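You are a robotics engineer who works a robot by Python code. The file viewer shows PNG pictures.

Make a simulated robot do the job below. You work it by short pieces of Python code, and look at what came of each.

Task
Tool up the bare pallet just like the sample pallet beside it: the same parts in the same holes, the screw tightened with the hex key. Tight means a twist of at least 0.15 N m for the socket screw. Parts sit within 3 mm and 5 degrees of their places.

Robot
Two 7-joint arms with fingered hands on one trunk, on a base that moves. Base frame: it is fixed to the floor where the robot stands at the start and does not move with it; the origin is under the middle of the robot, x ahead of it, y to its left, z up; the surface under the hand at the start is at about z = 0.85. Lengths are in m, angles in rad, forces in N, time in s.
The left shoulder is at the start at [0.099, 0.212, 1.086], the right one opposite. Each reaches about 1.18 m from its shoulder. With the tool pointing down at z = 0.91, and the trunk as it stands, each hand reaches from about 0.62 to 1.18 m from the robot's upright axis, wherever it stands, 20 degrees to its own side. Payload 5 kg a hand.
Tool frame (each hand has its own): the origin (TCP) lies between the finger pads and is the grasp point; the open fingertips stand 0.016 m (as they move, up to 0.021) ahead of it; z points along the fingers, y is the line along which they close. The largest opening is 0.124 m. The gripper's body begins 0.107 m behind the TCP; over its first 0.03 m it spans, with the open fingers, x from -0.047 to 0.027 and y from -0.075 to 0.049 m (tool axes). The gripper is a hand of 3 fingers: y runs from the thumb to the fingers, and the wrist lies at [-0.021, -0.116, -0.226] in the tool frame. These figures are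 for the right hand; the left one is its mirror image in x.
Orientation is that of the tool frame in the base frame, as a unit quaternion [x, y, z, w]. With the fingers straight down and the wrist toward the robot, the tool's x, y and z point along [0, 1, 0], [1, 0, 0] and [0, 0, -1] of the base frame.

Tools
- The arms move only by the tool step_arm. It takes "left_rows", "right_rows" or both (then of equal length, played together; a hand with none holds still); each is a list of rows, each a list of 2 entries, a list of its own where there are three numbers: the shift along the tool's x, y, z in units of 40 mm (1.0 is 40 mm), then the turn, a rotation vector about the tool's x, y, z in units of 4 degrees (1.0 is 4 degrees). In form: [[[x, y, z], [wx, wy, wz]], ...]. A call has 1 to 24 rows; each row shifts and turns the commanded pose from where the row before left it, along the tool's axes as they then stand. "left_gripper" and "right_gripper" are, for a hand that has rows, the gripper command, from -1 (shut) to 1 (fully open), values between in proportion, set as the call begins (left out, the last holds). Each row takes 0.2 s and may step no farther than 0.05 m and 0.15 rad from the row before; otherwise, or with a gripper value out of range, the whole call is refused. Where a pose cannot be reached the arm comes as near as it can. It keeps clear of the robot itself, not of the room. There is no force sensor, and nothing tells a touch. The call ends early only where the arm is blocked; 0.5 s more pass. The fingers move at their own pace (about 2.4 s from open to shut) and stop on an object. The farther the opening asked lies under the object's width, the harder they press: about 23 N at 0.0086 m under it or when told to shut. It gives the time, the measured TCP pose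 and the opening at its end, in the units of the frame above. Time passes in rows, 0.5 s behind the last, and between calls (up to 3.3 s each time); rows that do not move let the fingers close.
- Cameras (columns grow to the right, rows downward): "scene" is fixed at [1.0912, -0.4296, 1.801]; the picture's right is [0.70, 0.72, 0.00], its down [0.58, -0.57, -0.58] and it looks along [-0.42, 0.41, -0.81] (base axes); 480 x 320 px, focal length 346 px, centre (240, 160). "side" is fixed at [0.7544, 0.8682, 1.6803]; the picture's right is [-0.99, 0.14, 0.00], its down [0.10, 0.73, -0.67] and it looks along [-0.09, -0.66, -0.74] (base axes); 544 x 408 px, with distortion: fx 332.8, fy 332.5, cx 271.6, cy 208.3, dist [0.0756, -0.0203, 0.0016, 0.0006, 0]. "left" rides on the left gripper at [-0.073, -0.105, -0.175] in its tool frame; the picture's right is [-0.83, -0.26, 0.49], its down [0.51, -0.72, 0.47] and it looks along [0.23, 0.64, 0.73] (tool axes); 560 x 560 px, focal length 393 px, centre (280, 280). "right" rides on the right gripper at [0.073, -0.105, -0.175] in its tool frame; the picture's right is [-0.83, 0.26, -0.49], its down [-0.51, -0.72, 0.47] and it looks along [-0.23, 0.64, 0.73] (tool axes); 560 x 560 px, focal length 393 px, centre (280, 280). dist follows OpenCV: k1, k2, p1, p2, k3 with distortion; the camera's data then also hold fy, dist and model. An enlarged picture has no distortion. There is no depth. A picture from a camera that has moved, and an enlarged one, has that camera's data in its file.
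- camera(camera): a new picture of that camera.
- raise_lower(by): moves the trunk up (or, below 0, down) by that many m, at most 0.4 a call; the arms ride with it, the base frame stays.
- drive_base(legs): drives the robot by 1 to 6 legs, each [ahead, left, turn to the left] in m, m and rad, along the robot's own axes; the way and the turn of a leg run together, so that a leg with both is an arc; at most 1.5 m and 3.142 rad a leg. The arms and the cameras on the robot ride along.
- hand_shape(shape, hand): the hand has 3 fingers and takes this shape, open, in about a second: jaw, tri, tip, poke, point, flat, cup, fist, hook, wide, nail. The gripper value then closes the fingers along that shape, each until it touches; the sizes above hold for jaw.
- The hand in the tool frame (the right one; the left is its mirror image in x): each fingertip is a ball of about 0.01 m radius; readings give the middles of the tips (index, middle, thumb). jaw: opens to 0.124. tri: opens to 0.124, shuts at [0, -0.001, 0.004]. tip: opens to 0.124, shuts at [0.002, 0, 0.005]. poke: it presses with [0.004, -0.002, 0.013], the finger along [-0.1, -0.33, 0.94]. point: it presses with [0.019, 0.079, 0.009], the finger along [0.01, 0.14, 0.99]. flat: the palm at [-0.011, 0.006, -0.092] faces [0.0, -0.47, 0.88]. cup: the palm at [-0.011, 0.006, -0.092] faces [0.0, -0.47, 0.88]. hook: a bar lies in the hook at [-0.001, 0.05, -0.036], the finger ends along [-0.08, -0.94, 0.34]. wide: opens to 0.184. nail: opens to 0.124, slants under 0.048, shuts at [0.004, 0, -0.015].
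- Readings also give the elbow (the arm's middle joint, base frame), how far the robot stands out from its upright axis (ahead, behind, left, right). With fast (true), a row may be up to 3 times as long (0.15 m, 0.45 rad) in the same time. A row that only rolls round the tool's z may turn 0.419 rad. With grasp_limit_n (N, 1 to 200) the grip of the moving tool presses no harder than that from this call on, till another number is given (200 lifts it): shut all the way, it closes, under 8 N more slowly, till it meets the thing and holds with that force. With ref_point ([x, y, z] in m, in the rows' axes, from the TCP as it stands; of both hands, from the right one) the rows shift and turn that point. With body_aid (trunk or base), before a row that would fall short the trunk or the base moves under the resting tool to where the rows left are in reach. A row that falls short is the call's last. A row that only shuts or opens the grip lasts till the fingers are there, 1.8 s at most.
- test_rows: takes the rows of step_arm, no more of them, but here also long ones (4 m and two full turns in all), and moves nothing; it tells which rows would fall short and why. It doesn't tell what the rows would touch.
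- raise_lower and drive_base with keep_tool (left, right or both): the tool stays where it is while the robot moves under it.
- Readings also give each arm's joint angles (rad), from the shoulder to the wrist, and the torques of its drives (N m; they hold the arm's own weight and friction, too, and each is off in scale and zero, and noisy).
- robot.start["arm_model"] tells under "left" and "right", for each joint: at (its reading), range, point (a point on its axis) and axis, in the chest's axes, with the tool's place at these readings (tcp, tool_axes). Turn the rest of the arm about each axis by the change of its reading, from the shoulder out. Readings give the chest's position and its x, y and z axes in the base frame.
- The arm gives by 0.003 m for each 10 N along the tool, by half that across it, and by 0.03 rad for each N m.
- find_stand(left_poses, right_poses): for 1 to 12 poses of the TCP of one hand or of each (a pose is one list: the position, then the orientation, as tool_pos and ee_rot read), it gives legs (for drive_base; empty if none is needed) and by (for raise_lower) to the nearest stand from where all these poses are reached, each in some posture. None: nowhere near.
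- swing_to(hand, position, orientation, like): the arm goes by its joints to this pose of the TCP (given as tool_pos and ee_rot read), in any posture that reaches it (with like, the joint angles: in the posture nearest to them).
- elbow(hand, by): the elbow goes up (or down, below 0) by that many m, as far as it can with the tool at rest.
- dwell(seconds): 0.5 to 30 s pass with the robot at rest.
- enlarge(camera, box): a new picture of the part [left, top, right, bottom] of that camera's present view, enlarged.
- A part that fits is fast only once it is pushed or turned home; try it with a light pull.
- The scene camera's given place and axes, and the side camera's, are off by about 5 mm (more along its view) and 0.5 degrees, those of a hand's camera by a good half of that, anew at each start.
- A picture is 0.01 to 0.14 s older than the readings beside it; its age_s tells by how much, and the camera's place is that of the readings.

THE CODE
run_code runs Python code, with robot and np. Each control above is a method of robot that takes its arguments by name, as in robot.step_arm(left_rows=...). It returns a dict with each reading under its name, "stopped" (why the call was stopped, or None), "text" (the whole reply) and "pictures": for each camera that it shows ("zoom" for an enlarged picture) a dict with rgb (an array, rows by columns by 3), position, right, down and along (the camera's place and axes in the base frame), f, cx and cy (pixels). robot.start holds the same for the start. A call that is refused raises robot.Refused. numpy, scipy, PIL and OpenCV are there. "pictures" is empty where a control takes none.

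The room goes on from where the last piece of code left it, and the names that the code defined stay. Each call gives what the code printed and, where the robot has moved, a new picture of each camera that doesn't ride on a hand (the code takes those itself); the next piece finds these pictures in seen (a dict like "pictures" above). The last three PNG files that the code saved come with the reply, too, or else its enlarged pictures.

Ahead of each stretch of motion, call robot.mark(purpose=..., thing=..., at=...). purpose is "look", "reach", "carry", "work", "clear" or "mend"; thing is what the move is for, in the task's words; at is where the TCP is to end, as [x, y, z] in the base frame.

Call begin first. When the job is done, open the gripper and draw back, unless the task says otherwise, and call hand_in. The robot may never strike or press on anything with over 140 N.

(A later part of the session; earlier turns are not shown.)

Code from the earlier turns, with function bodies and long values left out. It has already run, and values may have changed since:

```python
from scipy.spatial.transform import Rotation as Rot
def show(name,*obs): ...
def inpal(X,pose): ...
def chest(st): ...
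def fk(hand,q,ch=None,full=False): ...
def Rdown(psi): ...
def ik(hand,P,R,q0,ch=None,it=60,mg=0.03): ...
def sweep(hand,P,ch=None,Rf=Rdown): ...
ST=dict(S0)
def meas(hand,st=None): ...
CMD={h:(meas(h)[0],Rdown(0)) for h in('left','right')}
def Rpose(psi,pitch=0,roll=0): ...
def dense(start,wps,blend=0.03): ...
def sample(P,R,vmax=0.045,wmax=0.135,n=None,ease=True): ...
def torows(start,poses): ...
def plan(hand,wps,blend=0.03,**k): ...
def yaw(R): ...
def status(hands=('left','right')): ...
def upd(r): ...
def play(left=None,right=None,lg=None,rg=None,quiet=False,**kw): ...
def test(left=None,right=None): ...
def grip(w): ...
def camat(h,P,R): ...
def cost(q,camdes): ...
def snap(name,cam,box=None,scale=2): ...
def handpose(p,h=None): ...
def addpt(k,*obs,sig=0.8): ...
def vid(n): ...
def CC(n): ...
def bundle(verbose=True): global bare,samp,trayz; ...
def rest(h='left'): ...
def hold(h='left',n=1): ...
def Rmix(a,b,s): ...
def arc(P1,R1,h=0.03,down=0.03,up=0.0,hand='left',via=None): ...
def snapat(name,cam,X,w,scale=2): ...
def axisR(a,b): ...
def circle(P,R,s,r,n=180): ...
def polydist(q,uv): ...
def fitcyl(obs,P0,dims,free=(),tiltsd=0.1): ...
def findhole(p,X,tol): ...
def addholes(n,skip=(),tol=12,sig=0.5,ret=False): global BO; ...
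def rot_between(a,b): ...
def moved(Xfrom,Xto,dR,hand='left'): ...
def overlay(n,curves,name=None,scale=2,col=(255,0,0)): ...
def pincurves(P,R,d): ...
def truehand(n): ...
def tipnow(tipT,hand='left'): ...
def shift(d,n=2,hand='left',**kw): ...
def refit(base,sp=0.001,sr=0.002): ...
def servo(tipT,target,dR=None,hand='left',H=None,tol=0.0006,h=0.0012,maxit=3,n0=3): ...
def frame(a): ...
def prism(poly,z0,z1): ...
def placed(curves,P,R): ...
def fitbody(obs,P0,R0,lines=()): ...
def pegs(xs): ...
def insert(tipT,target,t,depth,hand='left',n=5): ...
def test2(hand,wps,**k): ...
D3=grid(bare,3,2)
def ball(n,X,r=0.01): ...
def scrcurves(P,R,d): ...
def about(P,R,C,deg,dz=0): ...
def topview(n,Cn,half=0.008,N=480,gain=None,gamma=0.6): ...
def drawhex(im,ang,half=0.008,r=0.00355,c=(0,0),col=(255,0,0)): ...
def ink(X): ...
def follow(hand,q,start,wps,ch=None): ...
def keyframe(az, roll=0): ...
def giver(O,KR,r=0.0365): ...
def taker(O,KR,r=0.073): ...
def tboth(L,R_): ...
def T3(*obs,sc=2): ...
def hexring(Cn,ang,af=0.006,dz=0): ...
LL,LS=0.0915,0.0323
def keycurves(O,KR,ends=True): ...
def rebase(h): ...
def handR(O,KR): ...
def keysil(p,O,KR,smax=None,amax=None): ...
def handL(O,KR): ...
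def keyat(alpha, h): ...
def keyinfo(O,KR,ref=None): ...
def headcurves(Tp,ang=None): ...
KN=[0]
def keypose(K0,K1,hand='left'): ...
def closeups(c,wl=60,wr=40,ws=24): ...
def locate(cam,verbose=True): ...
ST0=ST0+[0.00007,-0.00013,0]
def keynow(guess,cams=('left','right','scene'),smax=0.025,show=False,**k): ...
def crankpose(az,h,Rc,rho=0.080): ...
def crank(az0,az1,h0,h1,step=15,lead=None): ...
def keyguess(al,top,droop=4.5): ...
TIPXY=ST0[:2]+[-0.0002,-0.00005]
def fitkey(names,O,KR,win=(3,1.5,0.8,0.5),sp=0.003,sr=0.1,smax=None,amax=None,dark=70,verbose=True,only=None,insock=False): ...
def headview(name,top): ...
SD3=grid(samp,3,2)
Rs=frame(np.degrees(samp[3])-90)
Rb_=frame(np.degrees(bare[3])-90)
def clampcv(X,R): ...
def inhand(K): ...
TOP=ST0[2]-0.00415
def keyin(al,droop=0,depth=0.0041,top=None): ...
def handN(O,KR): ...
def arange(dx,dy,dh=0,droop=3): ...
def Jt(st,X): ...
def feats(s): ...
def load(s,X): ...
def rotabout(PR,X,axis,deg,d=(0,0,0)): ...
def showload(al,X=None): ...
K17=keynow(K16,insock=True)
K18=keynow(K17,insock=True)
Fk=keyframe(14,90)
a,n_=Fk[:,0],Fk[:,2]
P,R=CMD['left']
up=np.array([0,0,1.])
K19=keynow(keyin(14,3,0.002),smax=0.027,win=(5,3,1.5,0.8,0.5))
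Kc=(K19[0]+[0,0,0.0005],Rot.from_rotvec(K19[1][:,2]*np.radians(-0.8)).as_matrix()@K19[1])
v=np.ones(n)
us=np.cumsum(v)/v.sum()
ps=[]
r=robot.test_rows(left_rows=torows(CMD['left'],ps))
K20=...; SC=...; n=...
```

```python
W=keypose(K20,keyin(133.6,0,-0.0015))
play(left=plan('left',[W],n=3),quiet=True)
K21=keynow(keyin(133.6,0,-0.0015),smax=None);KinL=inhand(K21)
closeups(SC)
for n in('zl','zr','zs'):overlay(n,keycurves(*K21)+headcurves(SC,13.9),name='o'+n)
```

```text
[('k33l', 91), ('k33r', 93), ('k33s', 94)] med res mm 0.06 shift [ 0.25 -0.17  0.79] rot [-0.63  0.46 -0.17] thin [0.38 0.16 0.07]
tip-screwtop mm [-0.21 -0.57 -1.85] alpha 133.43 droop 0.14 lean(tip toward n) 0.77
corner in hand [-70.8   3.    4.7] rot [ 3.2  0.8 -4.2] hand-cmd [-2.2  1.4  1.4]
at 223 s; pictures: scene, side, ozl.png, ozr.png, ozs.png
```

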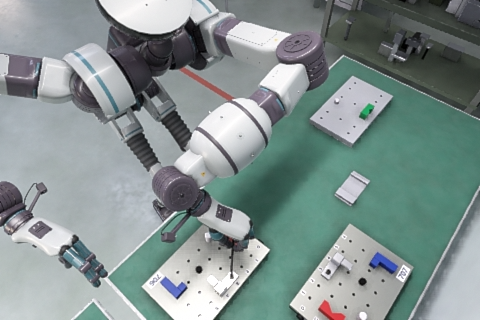

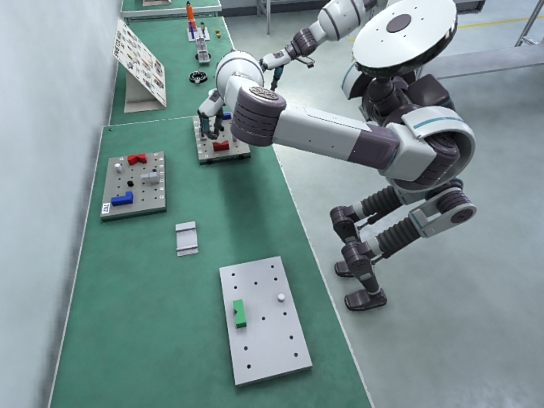

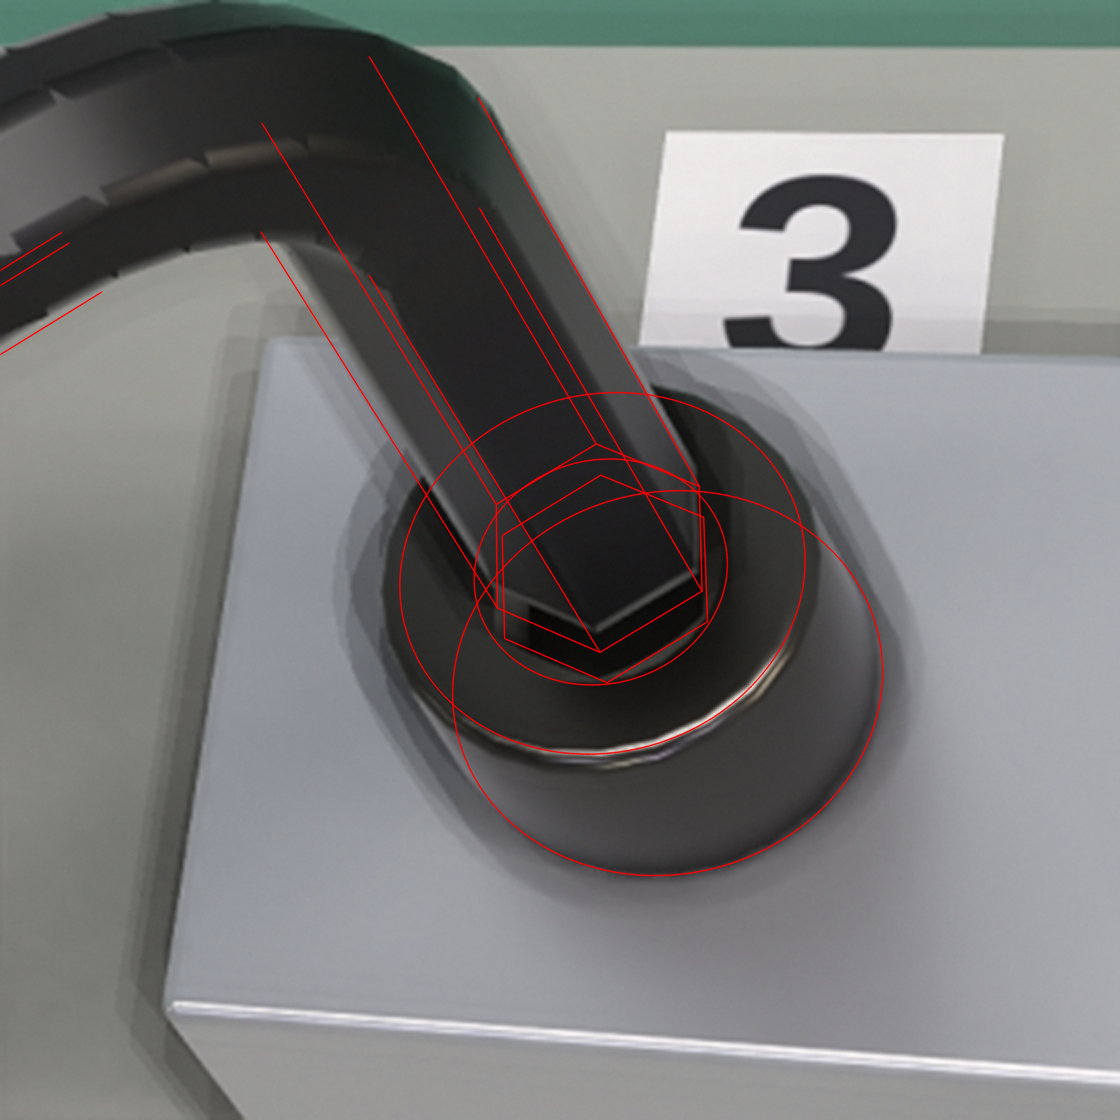

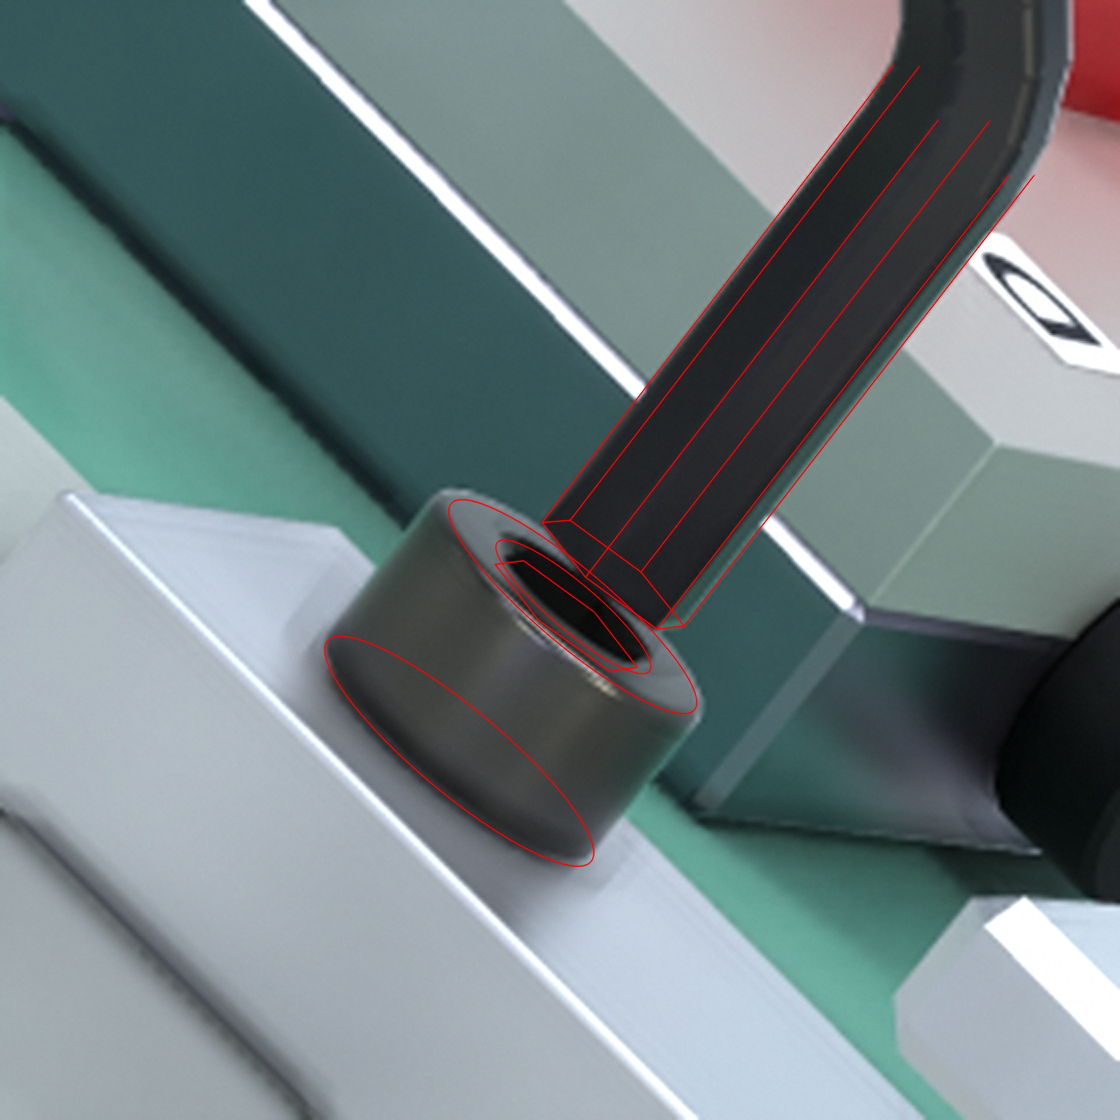

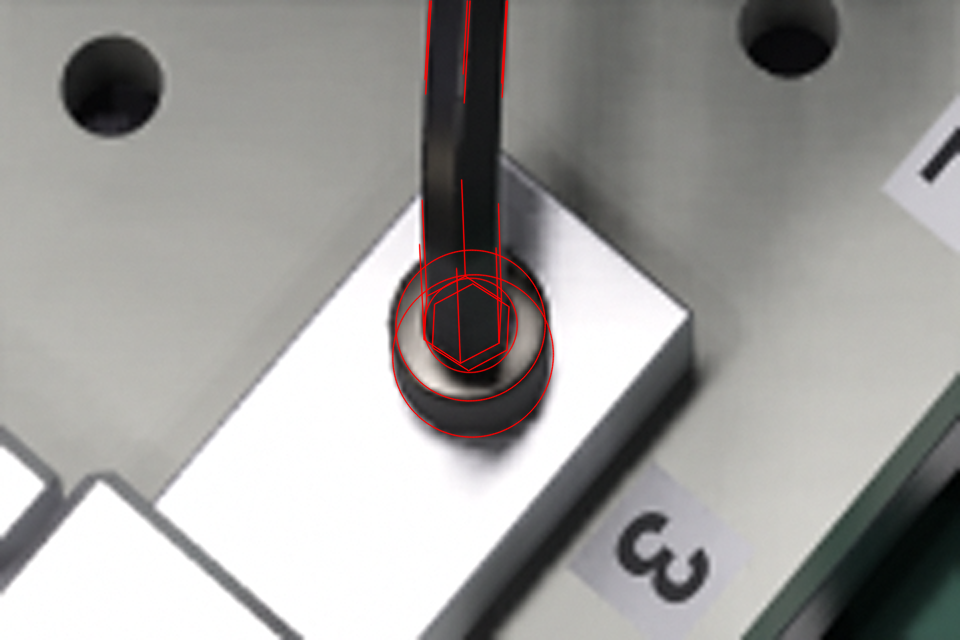

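```python
P,R=CMD['left']
play(left=[(P+[-0.0001,0.0001,-d],R) for d in(0.0012,0.003,0.0052,0.0068)],quiet=True);showload(134)
K22=keynow(keyin(133.6,1),win=(5,3,1.5,0.8,0.5));KinL=inhand(K22)
closeups(SC)
```

```text
force a,up,n [-0.6 -0.5  0.3] res [-0.37  0.    0.14  0.17  0.05  0.22  0.04]
[('k34l', 89), ('k34r', 75), ('k34s', 82)] med res mm 0.07 shift [ 0.32 -0.9   4.59] rot [-1.88 -2.18 -0.59] thin [0.32 0.13 0.1 ]
tip-screwtop mm [ 1.34 -2.02 -3.6 ] alpha 133.00 droop 3.86 lean(tip toward n) -0.30
corner in hand [-70.8   2.7   0.5] rot [ 2.1 -2.7 -3.9] hand-cmd [-2.   1.2  1.9]
at 224 s; pictures: scene, side, zl.png, zr.png, zs.png
```

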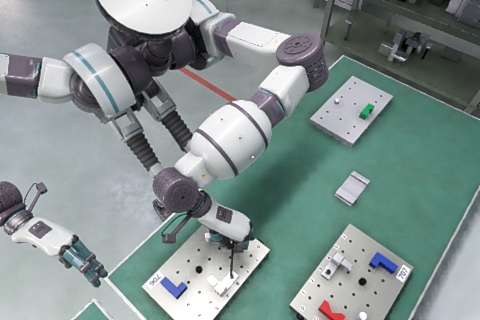

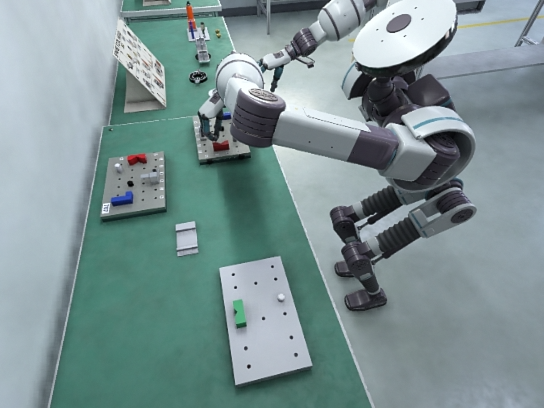

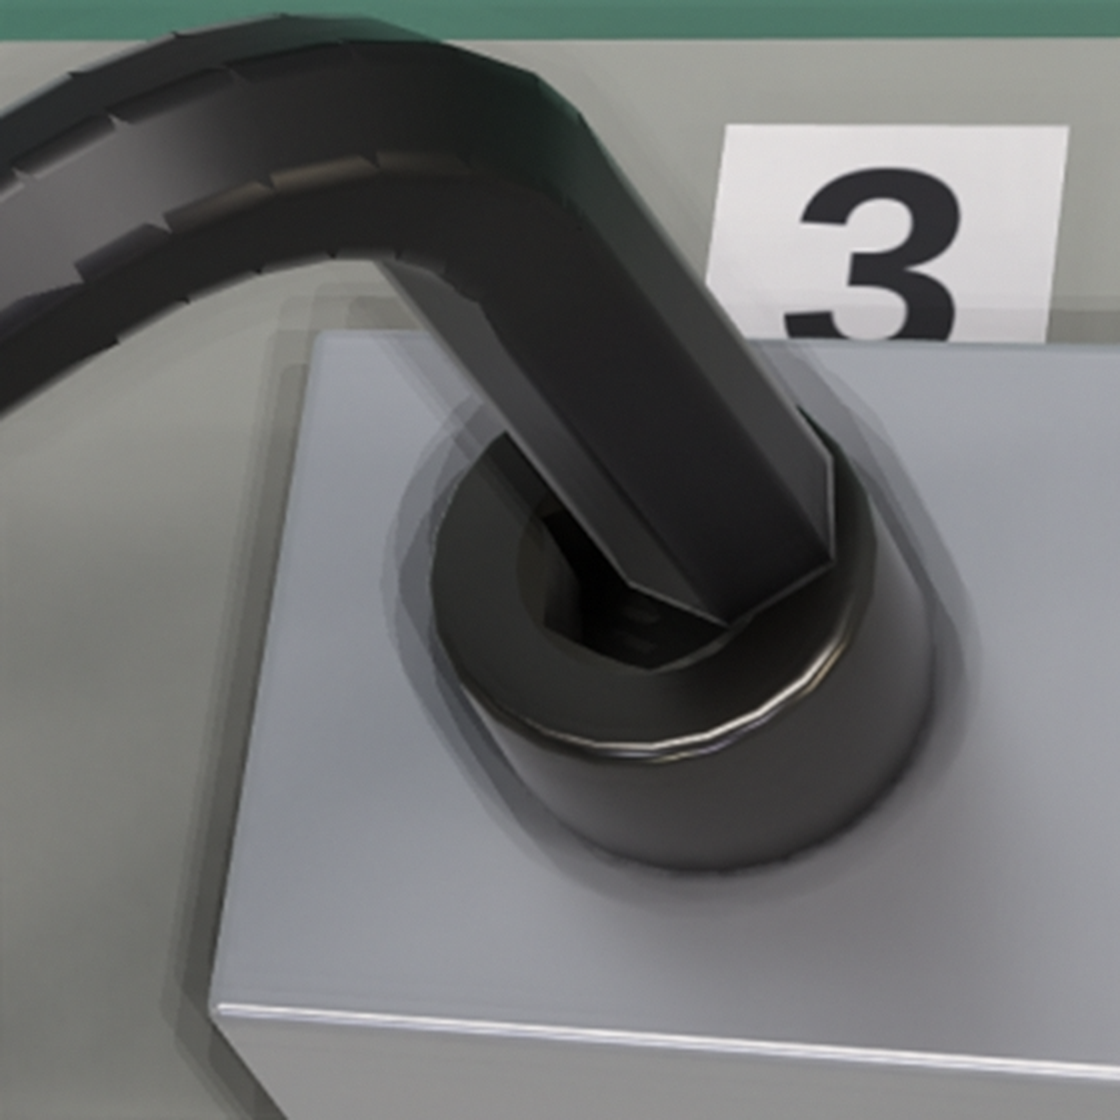

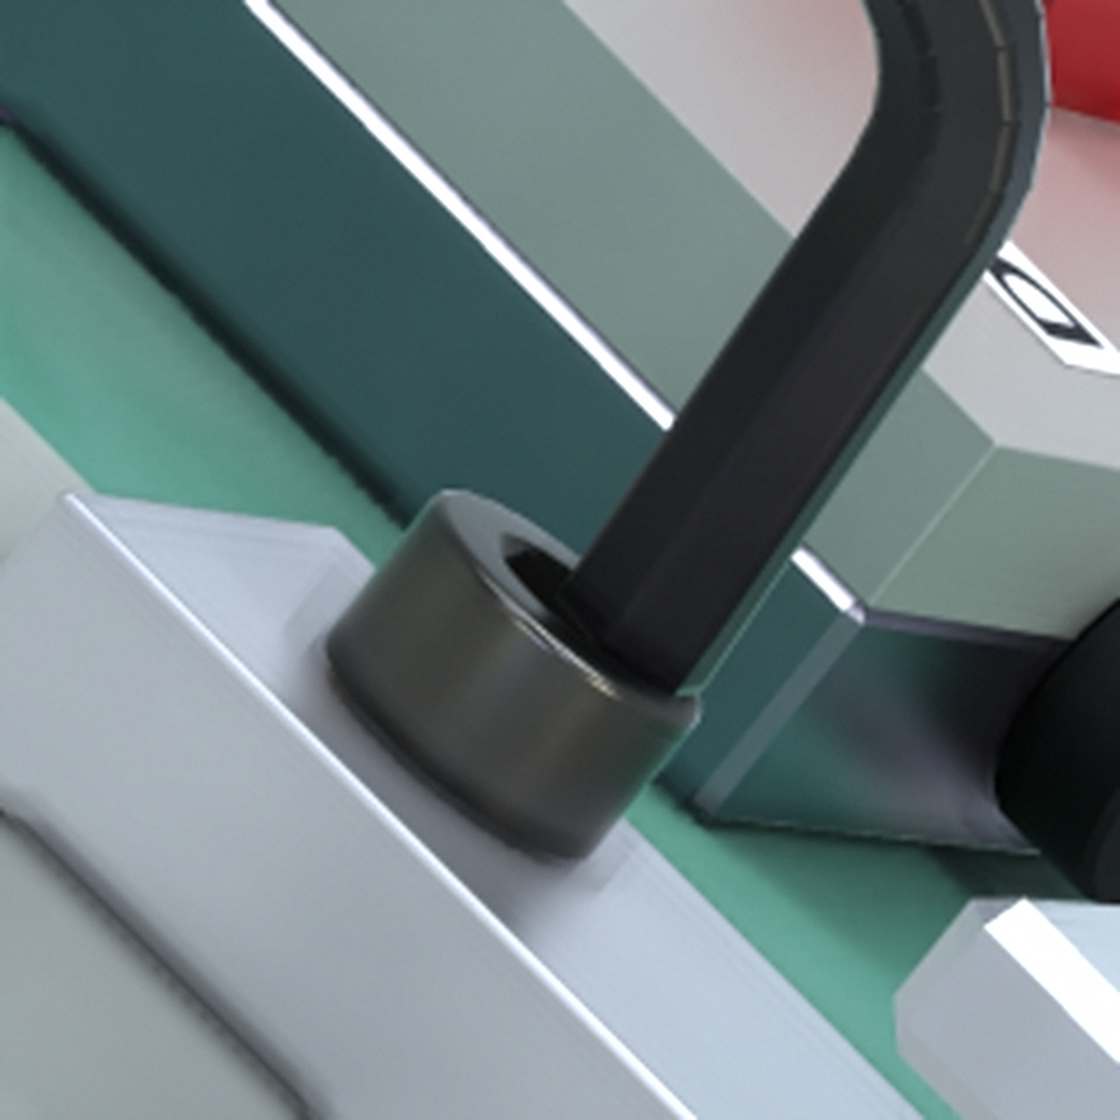

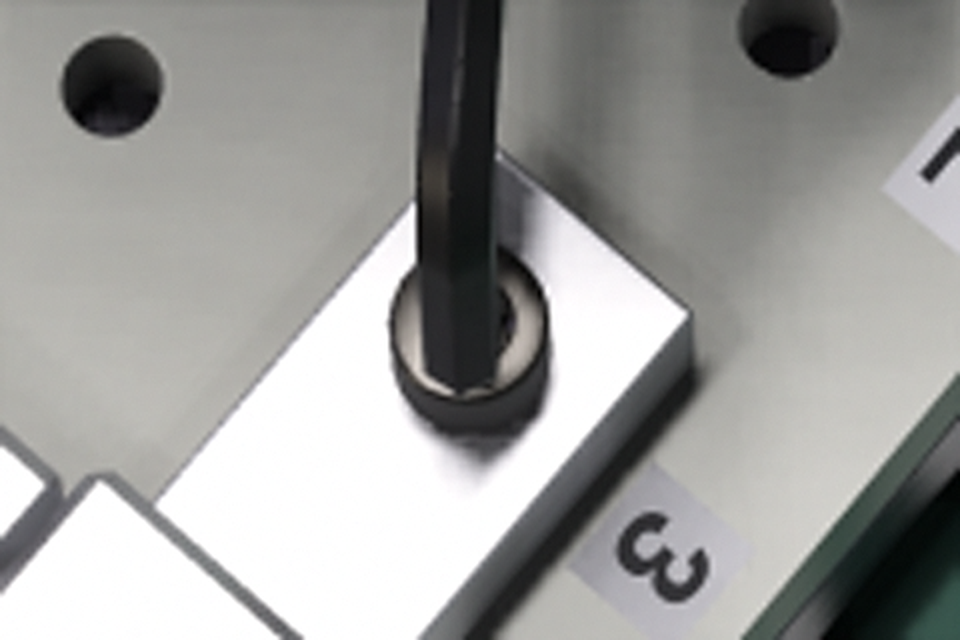

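```python
robot.mark(purpose='mend',thing='hex key',at=(CMD['left'][0]-[0,0,0.001]).tolist())
P,R=CMD['left'];W=keypose(K22,keyin(133.6,1.0,-0.0022))
play(left=[(P+[0,0,0.002],R)]+sample(*dense((P+[0,0,0.002],R),[W]),n=3),quiet=True)
K23=keynow(keyin(133.6,0.5,-0.0015),smax=None,win=(5,3,1.5,0.8,0.5));KinL=inhand(K23)
closeups(SC,40,28,18)
for n in('zl','zr','zs'):overlay(n,keycurves(*K23)+headcurves(SC,13.9)[:2],name='o'+n)
```

```text
[('k35l', 87), ('k35r', 94), ('k35s', 94)] med res mm 0.07 shift [ 0.21  0.1  -2.06] rot [-0.38  1.49 -0.36] thin [0.23 0.14 0.07]
tip-screwtop mm [-0.83 -0.16 -4.7 ] alpha 133.25 droop -0.25 lean(tip toward n) 1.35
corner in hand [-70.9   2.5   1.7] rot [ 3.5 -1.5 -3.7] hand-cmd [-1.3  1.4  0.6]
at 225 s; pictures: scene, side, ozl.png, ozr.png, ozs.png
```

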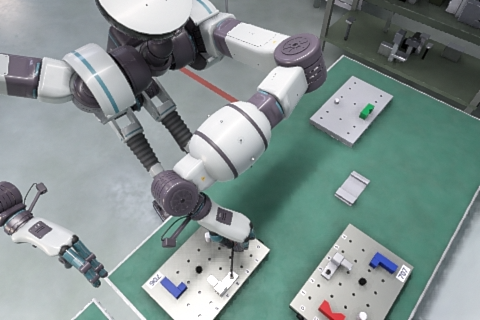

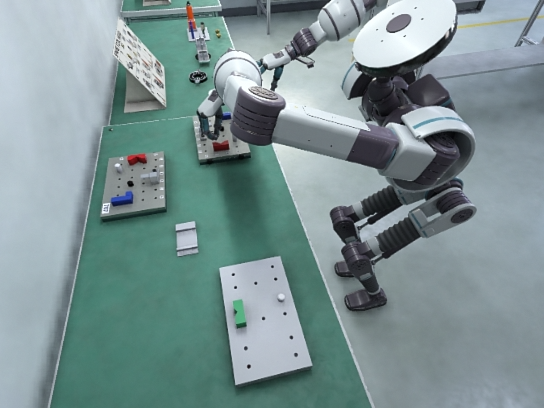

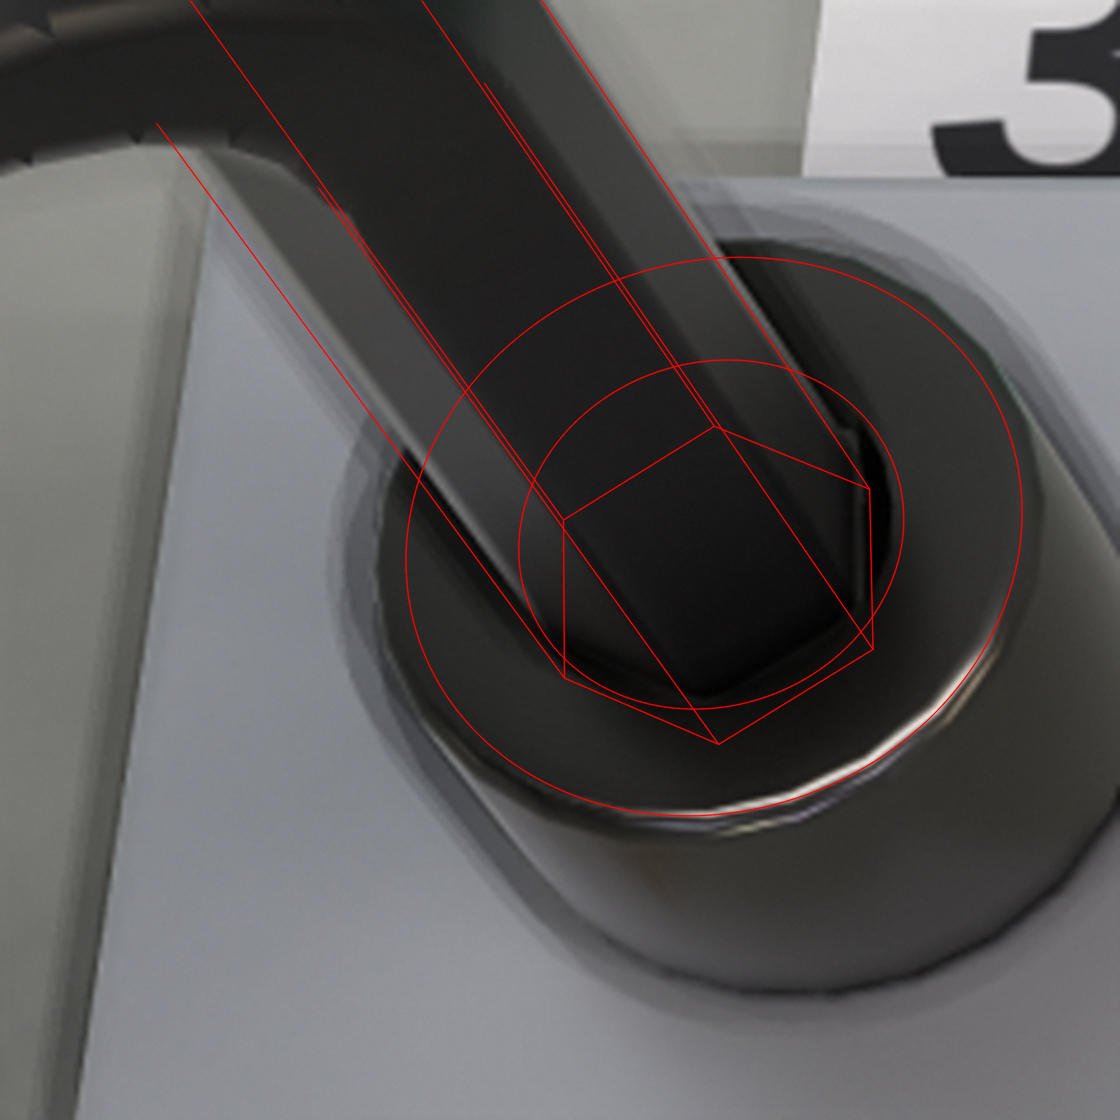

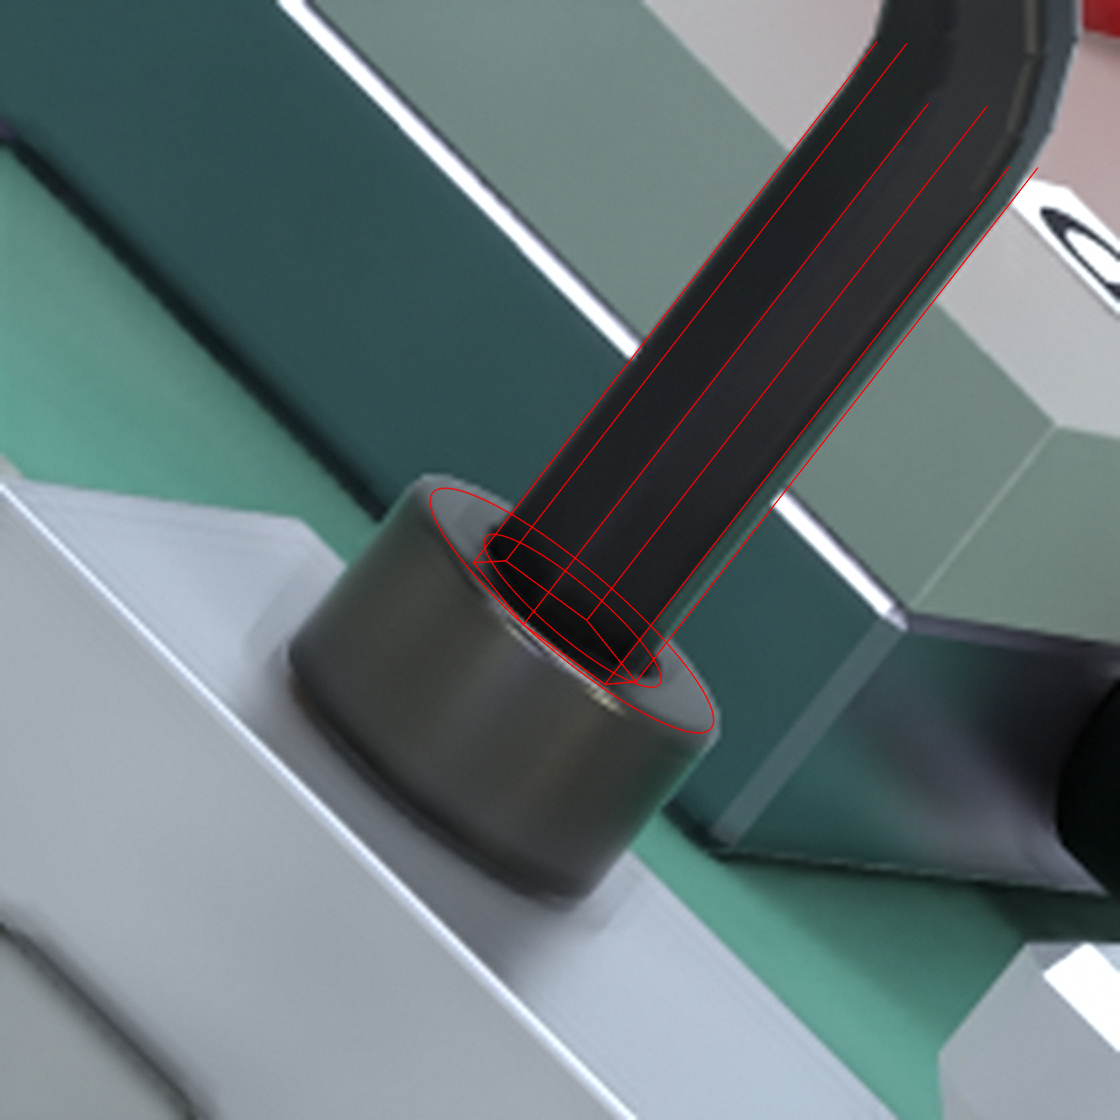

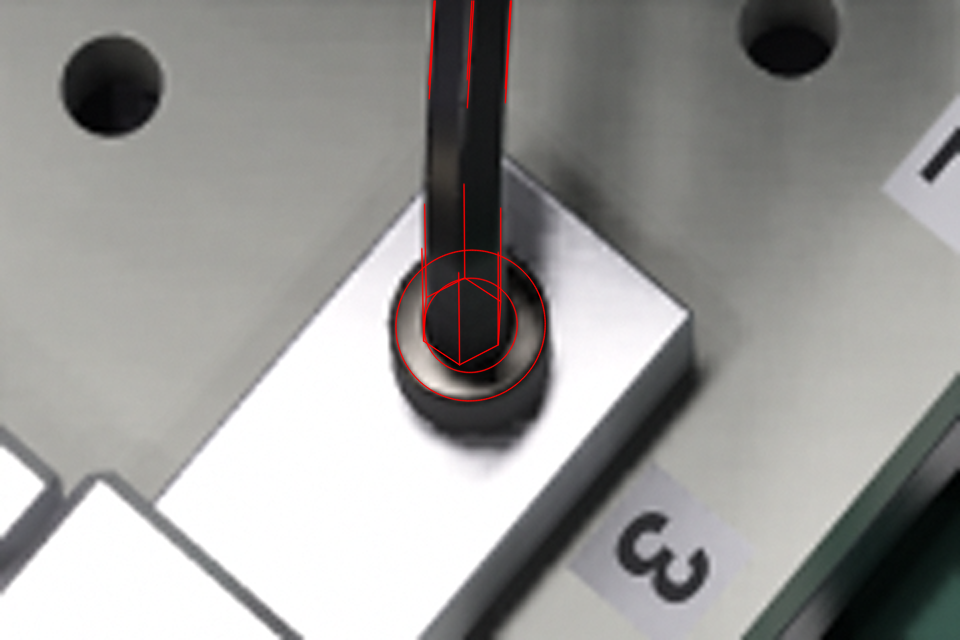

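```python
robot.mark(purpose='carry',thing='hex key',at=(CMD['left'][0]-[0,0,0.005]).tolist())
shift([0.0001,0.0002,-0.0025],n=2);showload(134)
K24=keynow(keyin(133.6,0.5,0.002));KinL=inhand(K24)
d=TOP-(K24[0]+LS*K24[1][:,1])[2];print('depth',d)
if d>0.0016:
    shift([0,0,-(0.0041-d+0.0007)],n=2);showload(134)
    K24=keynow(keyin(133.6,1));KinL=inhand(K24)
closeups(SC)
```

```text
force a,up,n [ 0.8 -0.6 -0.4] res [-0.2   0.13 -0.73 -0.03  0.21 -0.23 -0.06]
[('k36l', 85), ('k36r', 94), ('k36s', 83)] med res mm 0.07 shift [ 0.26 -0.37 -1.54] rot [ 0.49  1.63 -0.64] thin [0.37 0.16 0.07]
tip-screwtop mm [-0.86 -0.14 -7.68] alpha 132.96 droop -0.97 lean(tip toward n) 0.85
corner in hand [-71.3   2.3   3.1] rot [ 3.3 -0.7 -3.4] hand-cmd [-1.4  1.1  1.4]
depth 0.003530903605664215
force a,up,n [ 0.8 -0.6  0.1] res [-0.51  0.79 -0.14  0.19  0.34 -0.08 -0.09]
[('k37l', 87), ('k37r', 95), ('k37s', 81)] med res mm 0.06 shift [ 0.11 -0.47  0.31] rot [ 0.64  1.2  -0.69] thin [0.33 0.15 0.07]
tip-screwtop mm [-0.76 -0.16 -7.95] alpha 132.91 droop -0.28 lean(tip toward n) 0.44
corner in hand [-71.5   2.2   2. ] rot [ 2.8 -1.5 -3.4] hand-cmd [-1.8  1.4  1.5]
at 226 s; pictures: scene, side, zl.png, zr.png, zs.png
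```

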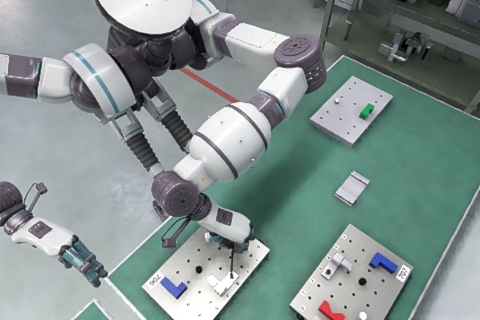

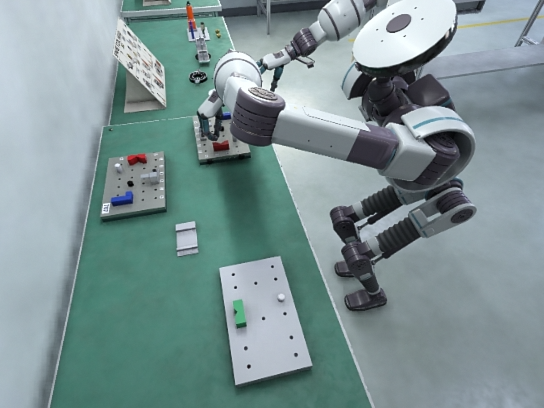

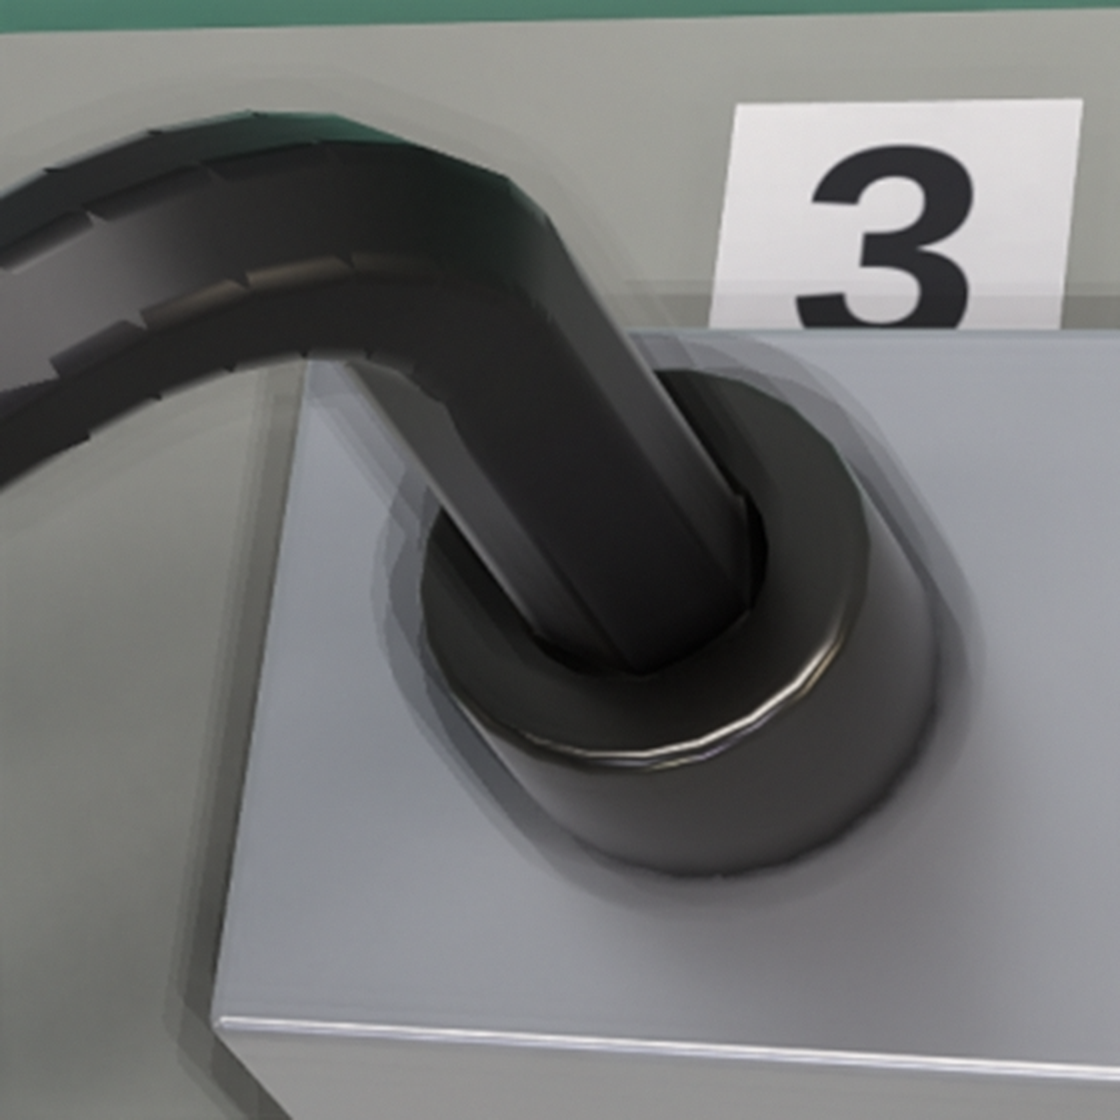

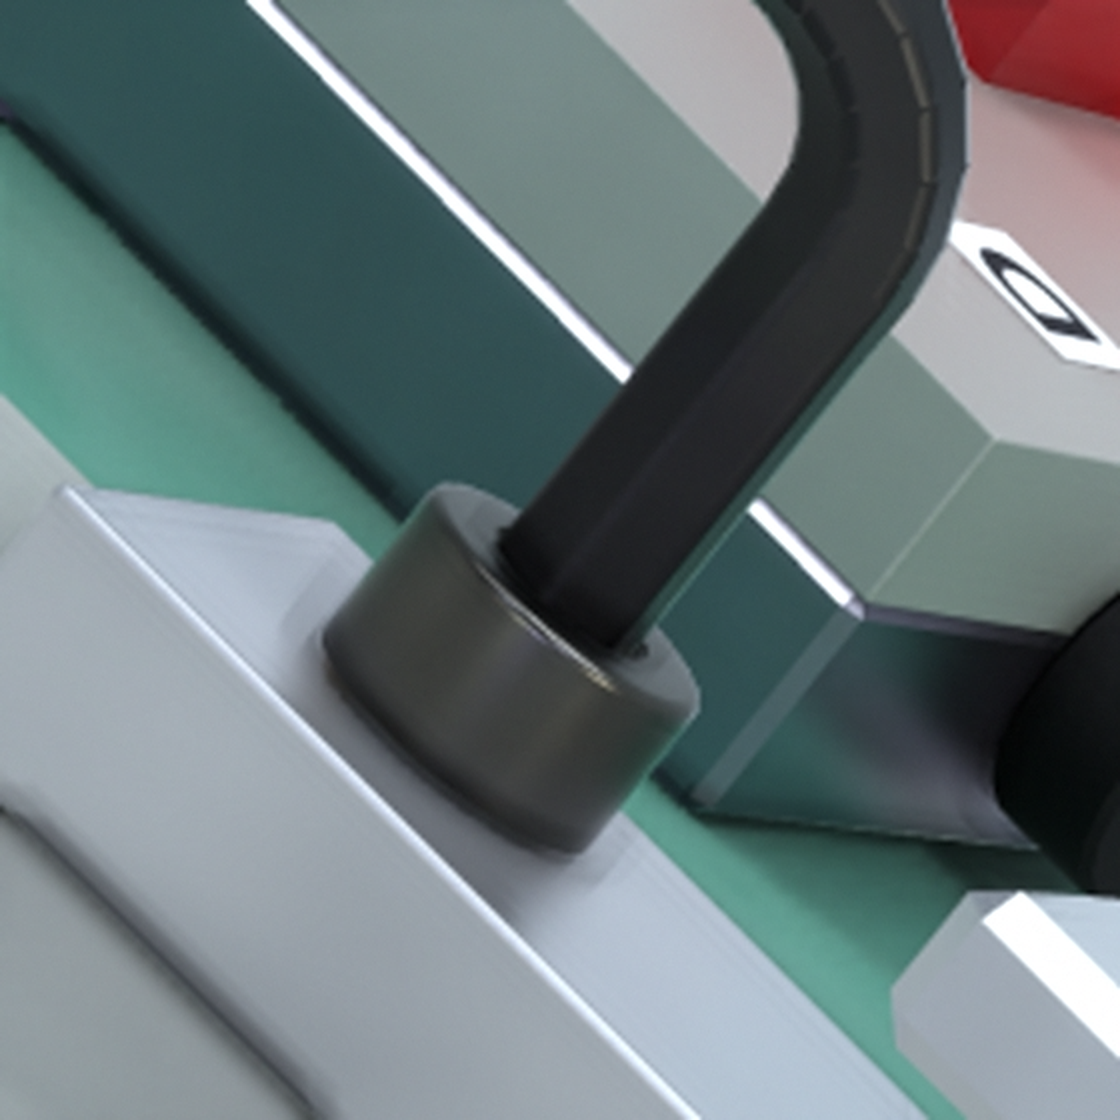

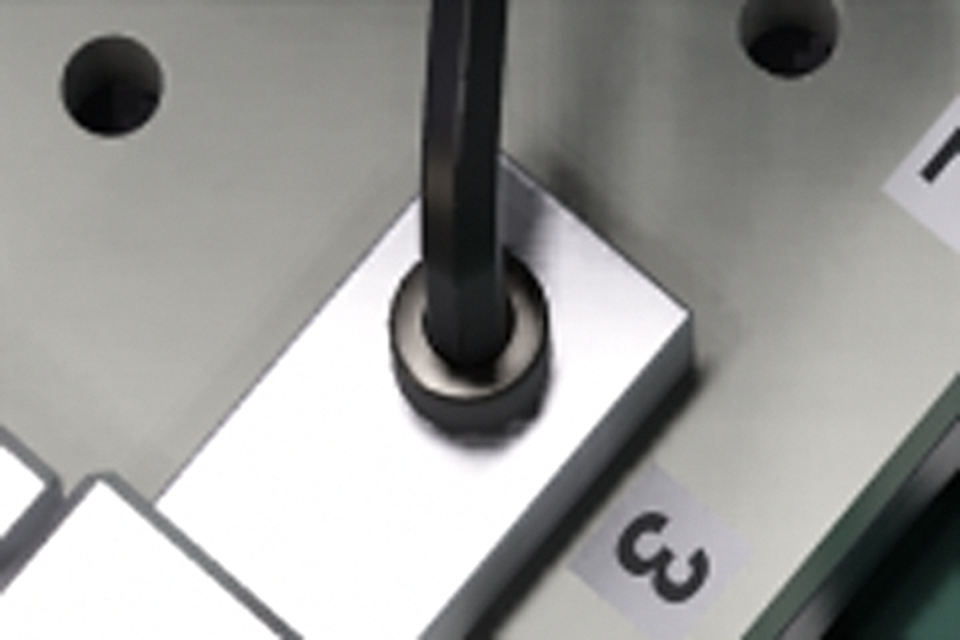

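```python
AXS=np.r_[TIPXY+[-0.0002,-0.0001],TOP]
def stroke(deg,step=7.5,corr=(0,0,0),dz=None):
    n=max(2,int(np.ceil(abs(deg)/step))+1);v=np.ones(n);v[0]=.5;v[-1]=.5;us=np.cumsum(v)/v.sum();P,R=CMD['left'];ps=[]
    for u in us:
        p,r=about(P,R,AXS,-deg*u,-0.00125*deg*u/360);ps.append((p+np.array(corr)*u,r))
    return ps
def torque(al):
    # force at the grip point, with the socket taking the twist
    X=CMD['left'][0]-[0,0,0.004];f,sd,e=load(ST,X);F=keyframe(al,90)
    print('force at grip a,up,n',np.array([f@F[:,0],f[2],f@F[:,2]]).round(1),'sd',sd.round(1),'-> twist %.2f Nm'%(-0.0715*f@F[:,2]),'res',e.round(2));return -0.0715*f@F[:,2]
ps=stroke(60,corr=(-0.0008,0.0006,0.0002))
robot.mark(purpose='work',thing='socket screw',at=ps[-1][0].tolist())
play(left=ps);torque(73)
K25=keynow(keyin(73,0,top=TOP-0.0002),insock=True,win=(4,2,1,0.5));KinL=inhand(K25)
snapat('m0','right',SD3+[0,0,0.014],30,0);overlay('m0',clampcv(SD3,Rs)+headcurves(SD3+[0,0,0.02]),name='o1')
snapat('m1','right',D3+[0,0,0.014],44,0);overlay('m1',clampcv(D3,Rb_)+headcurves(D3+[0,0,0.02]),name='o2')
```

```text
left [ 0.8956 -0.1888  0.9304] psi -20.5 err mm [-0.8 -0.8  1.5] deg [ 0.06  0.27 -0.17] grip 0.0023
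   tips [[-10.6, 9.8, 3.7], [15.8, 7.8, 4.7], [-0.4, -11.7, 2.6]] q [2.489, 0.258, -1.761, 1.744, 1.168, -1.169, 1.265]
force at grip a,up,n [-2.6 -1.3  1.3] sd [0.7 0.5 0.9] -> twist -0.09 Nm res [-1.25 -1.97  0.12  2.49  0.53  0.54  0.14]
[('k38l', 81), ('k38r', 86), ('k38s', 79)] med res mm 0.05 shift [-0.58 -0.39  0.05] rot [ 1.16 -0.93  0.96] thin [0.19 0.34 0.1 ]
tip-screwtop mm [-0.26  0.21 -8.39] alpha 73.96 droop -1.37 lean(tip toward n) -0.56
corner in hand [-71.3   3.4   2.7] rot [ 1.4 -0.4 -4.4] hand-cmd [-0.4  1.5  1.7]
at 229 s; pictures: scene, side, o1.png, o2.png
```

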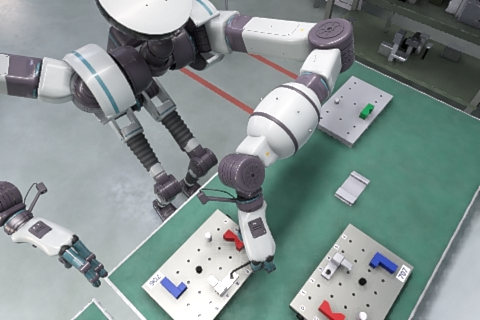

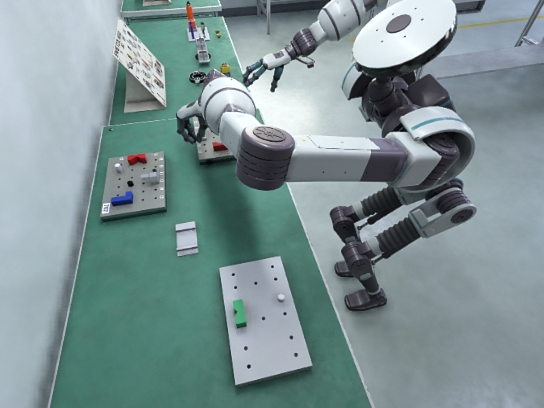

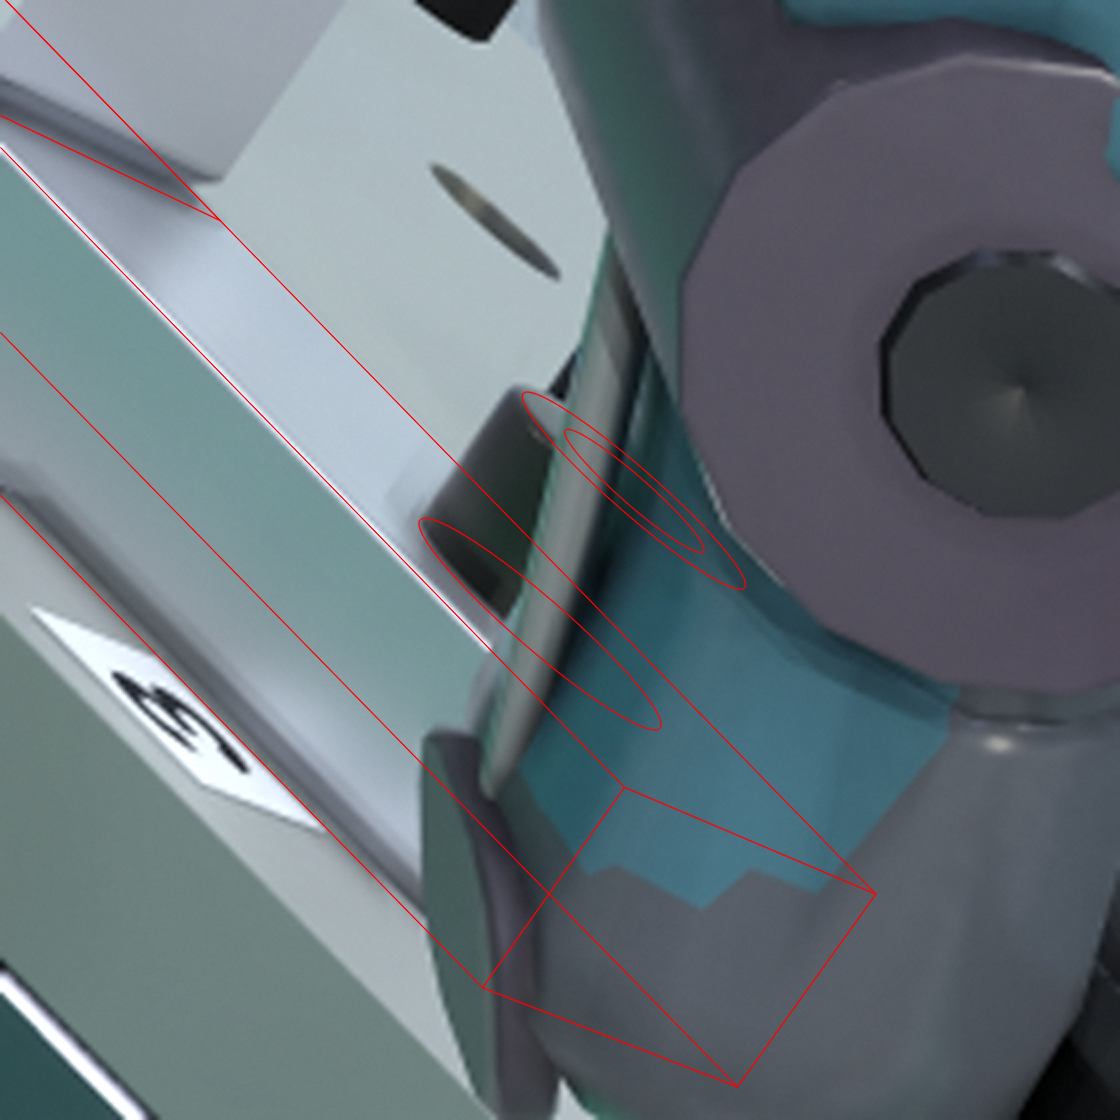

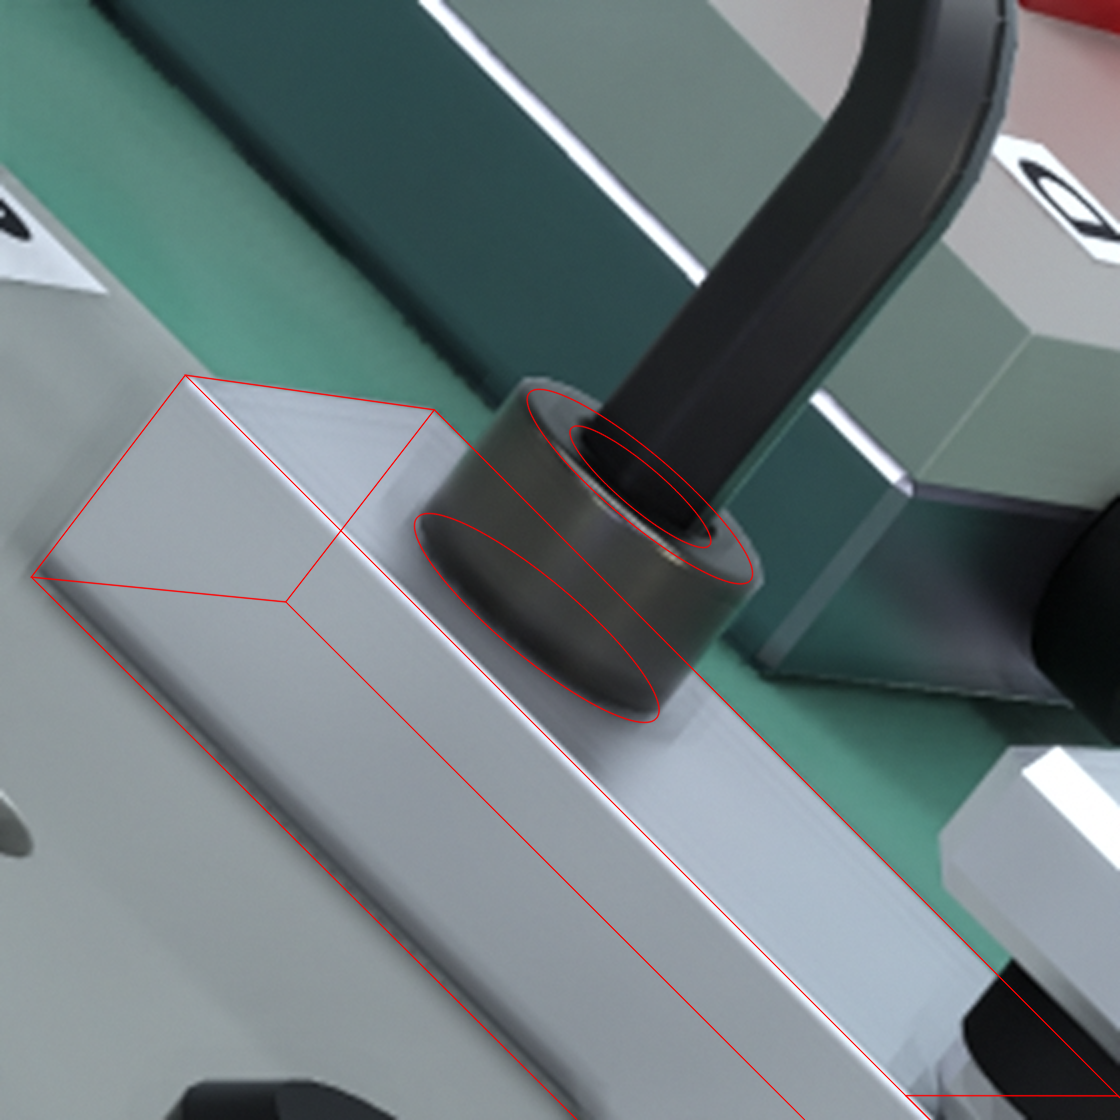

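```python
import inspect
K26=keynow(K25,show=True,insock=True)
KinL=inhand(K26)
torque(74);showload(74)
snap('side','side',None,0) if False else None
```

```text
[('k39l', 83), ('k39r', 87), ('k39s', 79)] med res mm 0.05 shift [-0.01 -0.02 -0.04] rot [ 0.04 -0.06 -0.  ] thin [0.19 0.32 0.1 ]
tip-screwtop mm [-0.24  0.21 -8.43] alpha 73.96 droop -1.43 lean(tip toward n) -0.60
corner in hand [-71.4   3.4   2.8] rot [ 1.3 -0.3 -4.4] hand-cmd [-0.4  1.5  1.7]
force at grip a,up,n [-2.6 -1.3  1.3] sd [0.7 0.5 0.9] -> twist -0.09 Nm res [-1.25 -1.97  0.12  2.49  0.53  0.54  0.14]
force a,up,n [-2.6 -1.3  1. ] res [-1.25 -1.97  0.12  2.49  0.53  0.54  0.14]
at 229 s; pictures: ol.png, or.png, os.png
```

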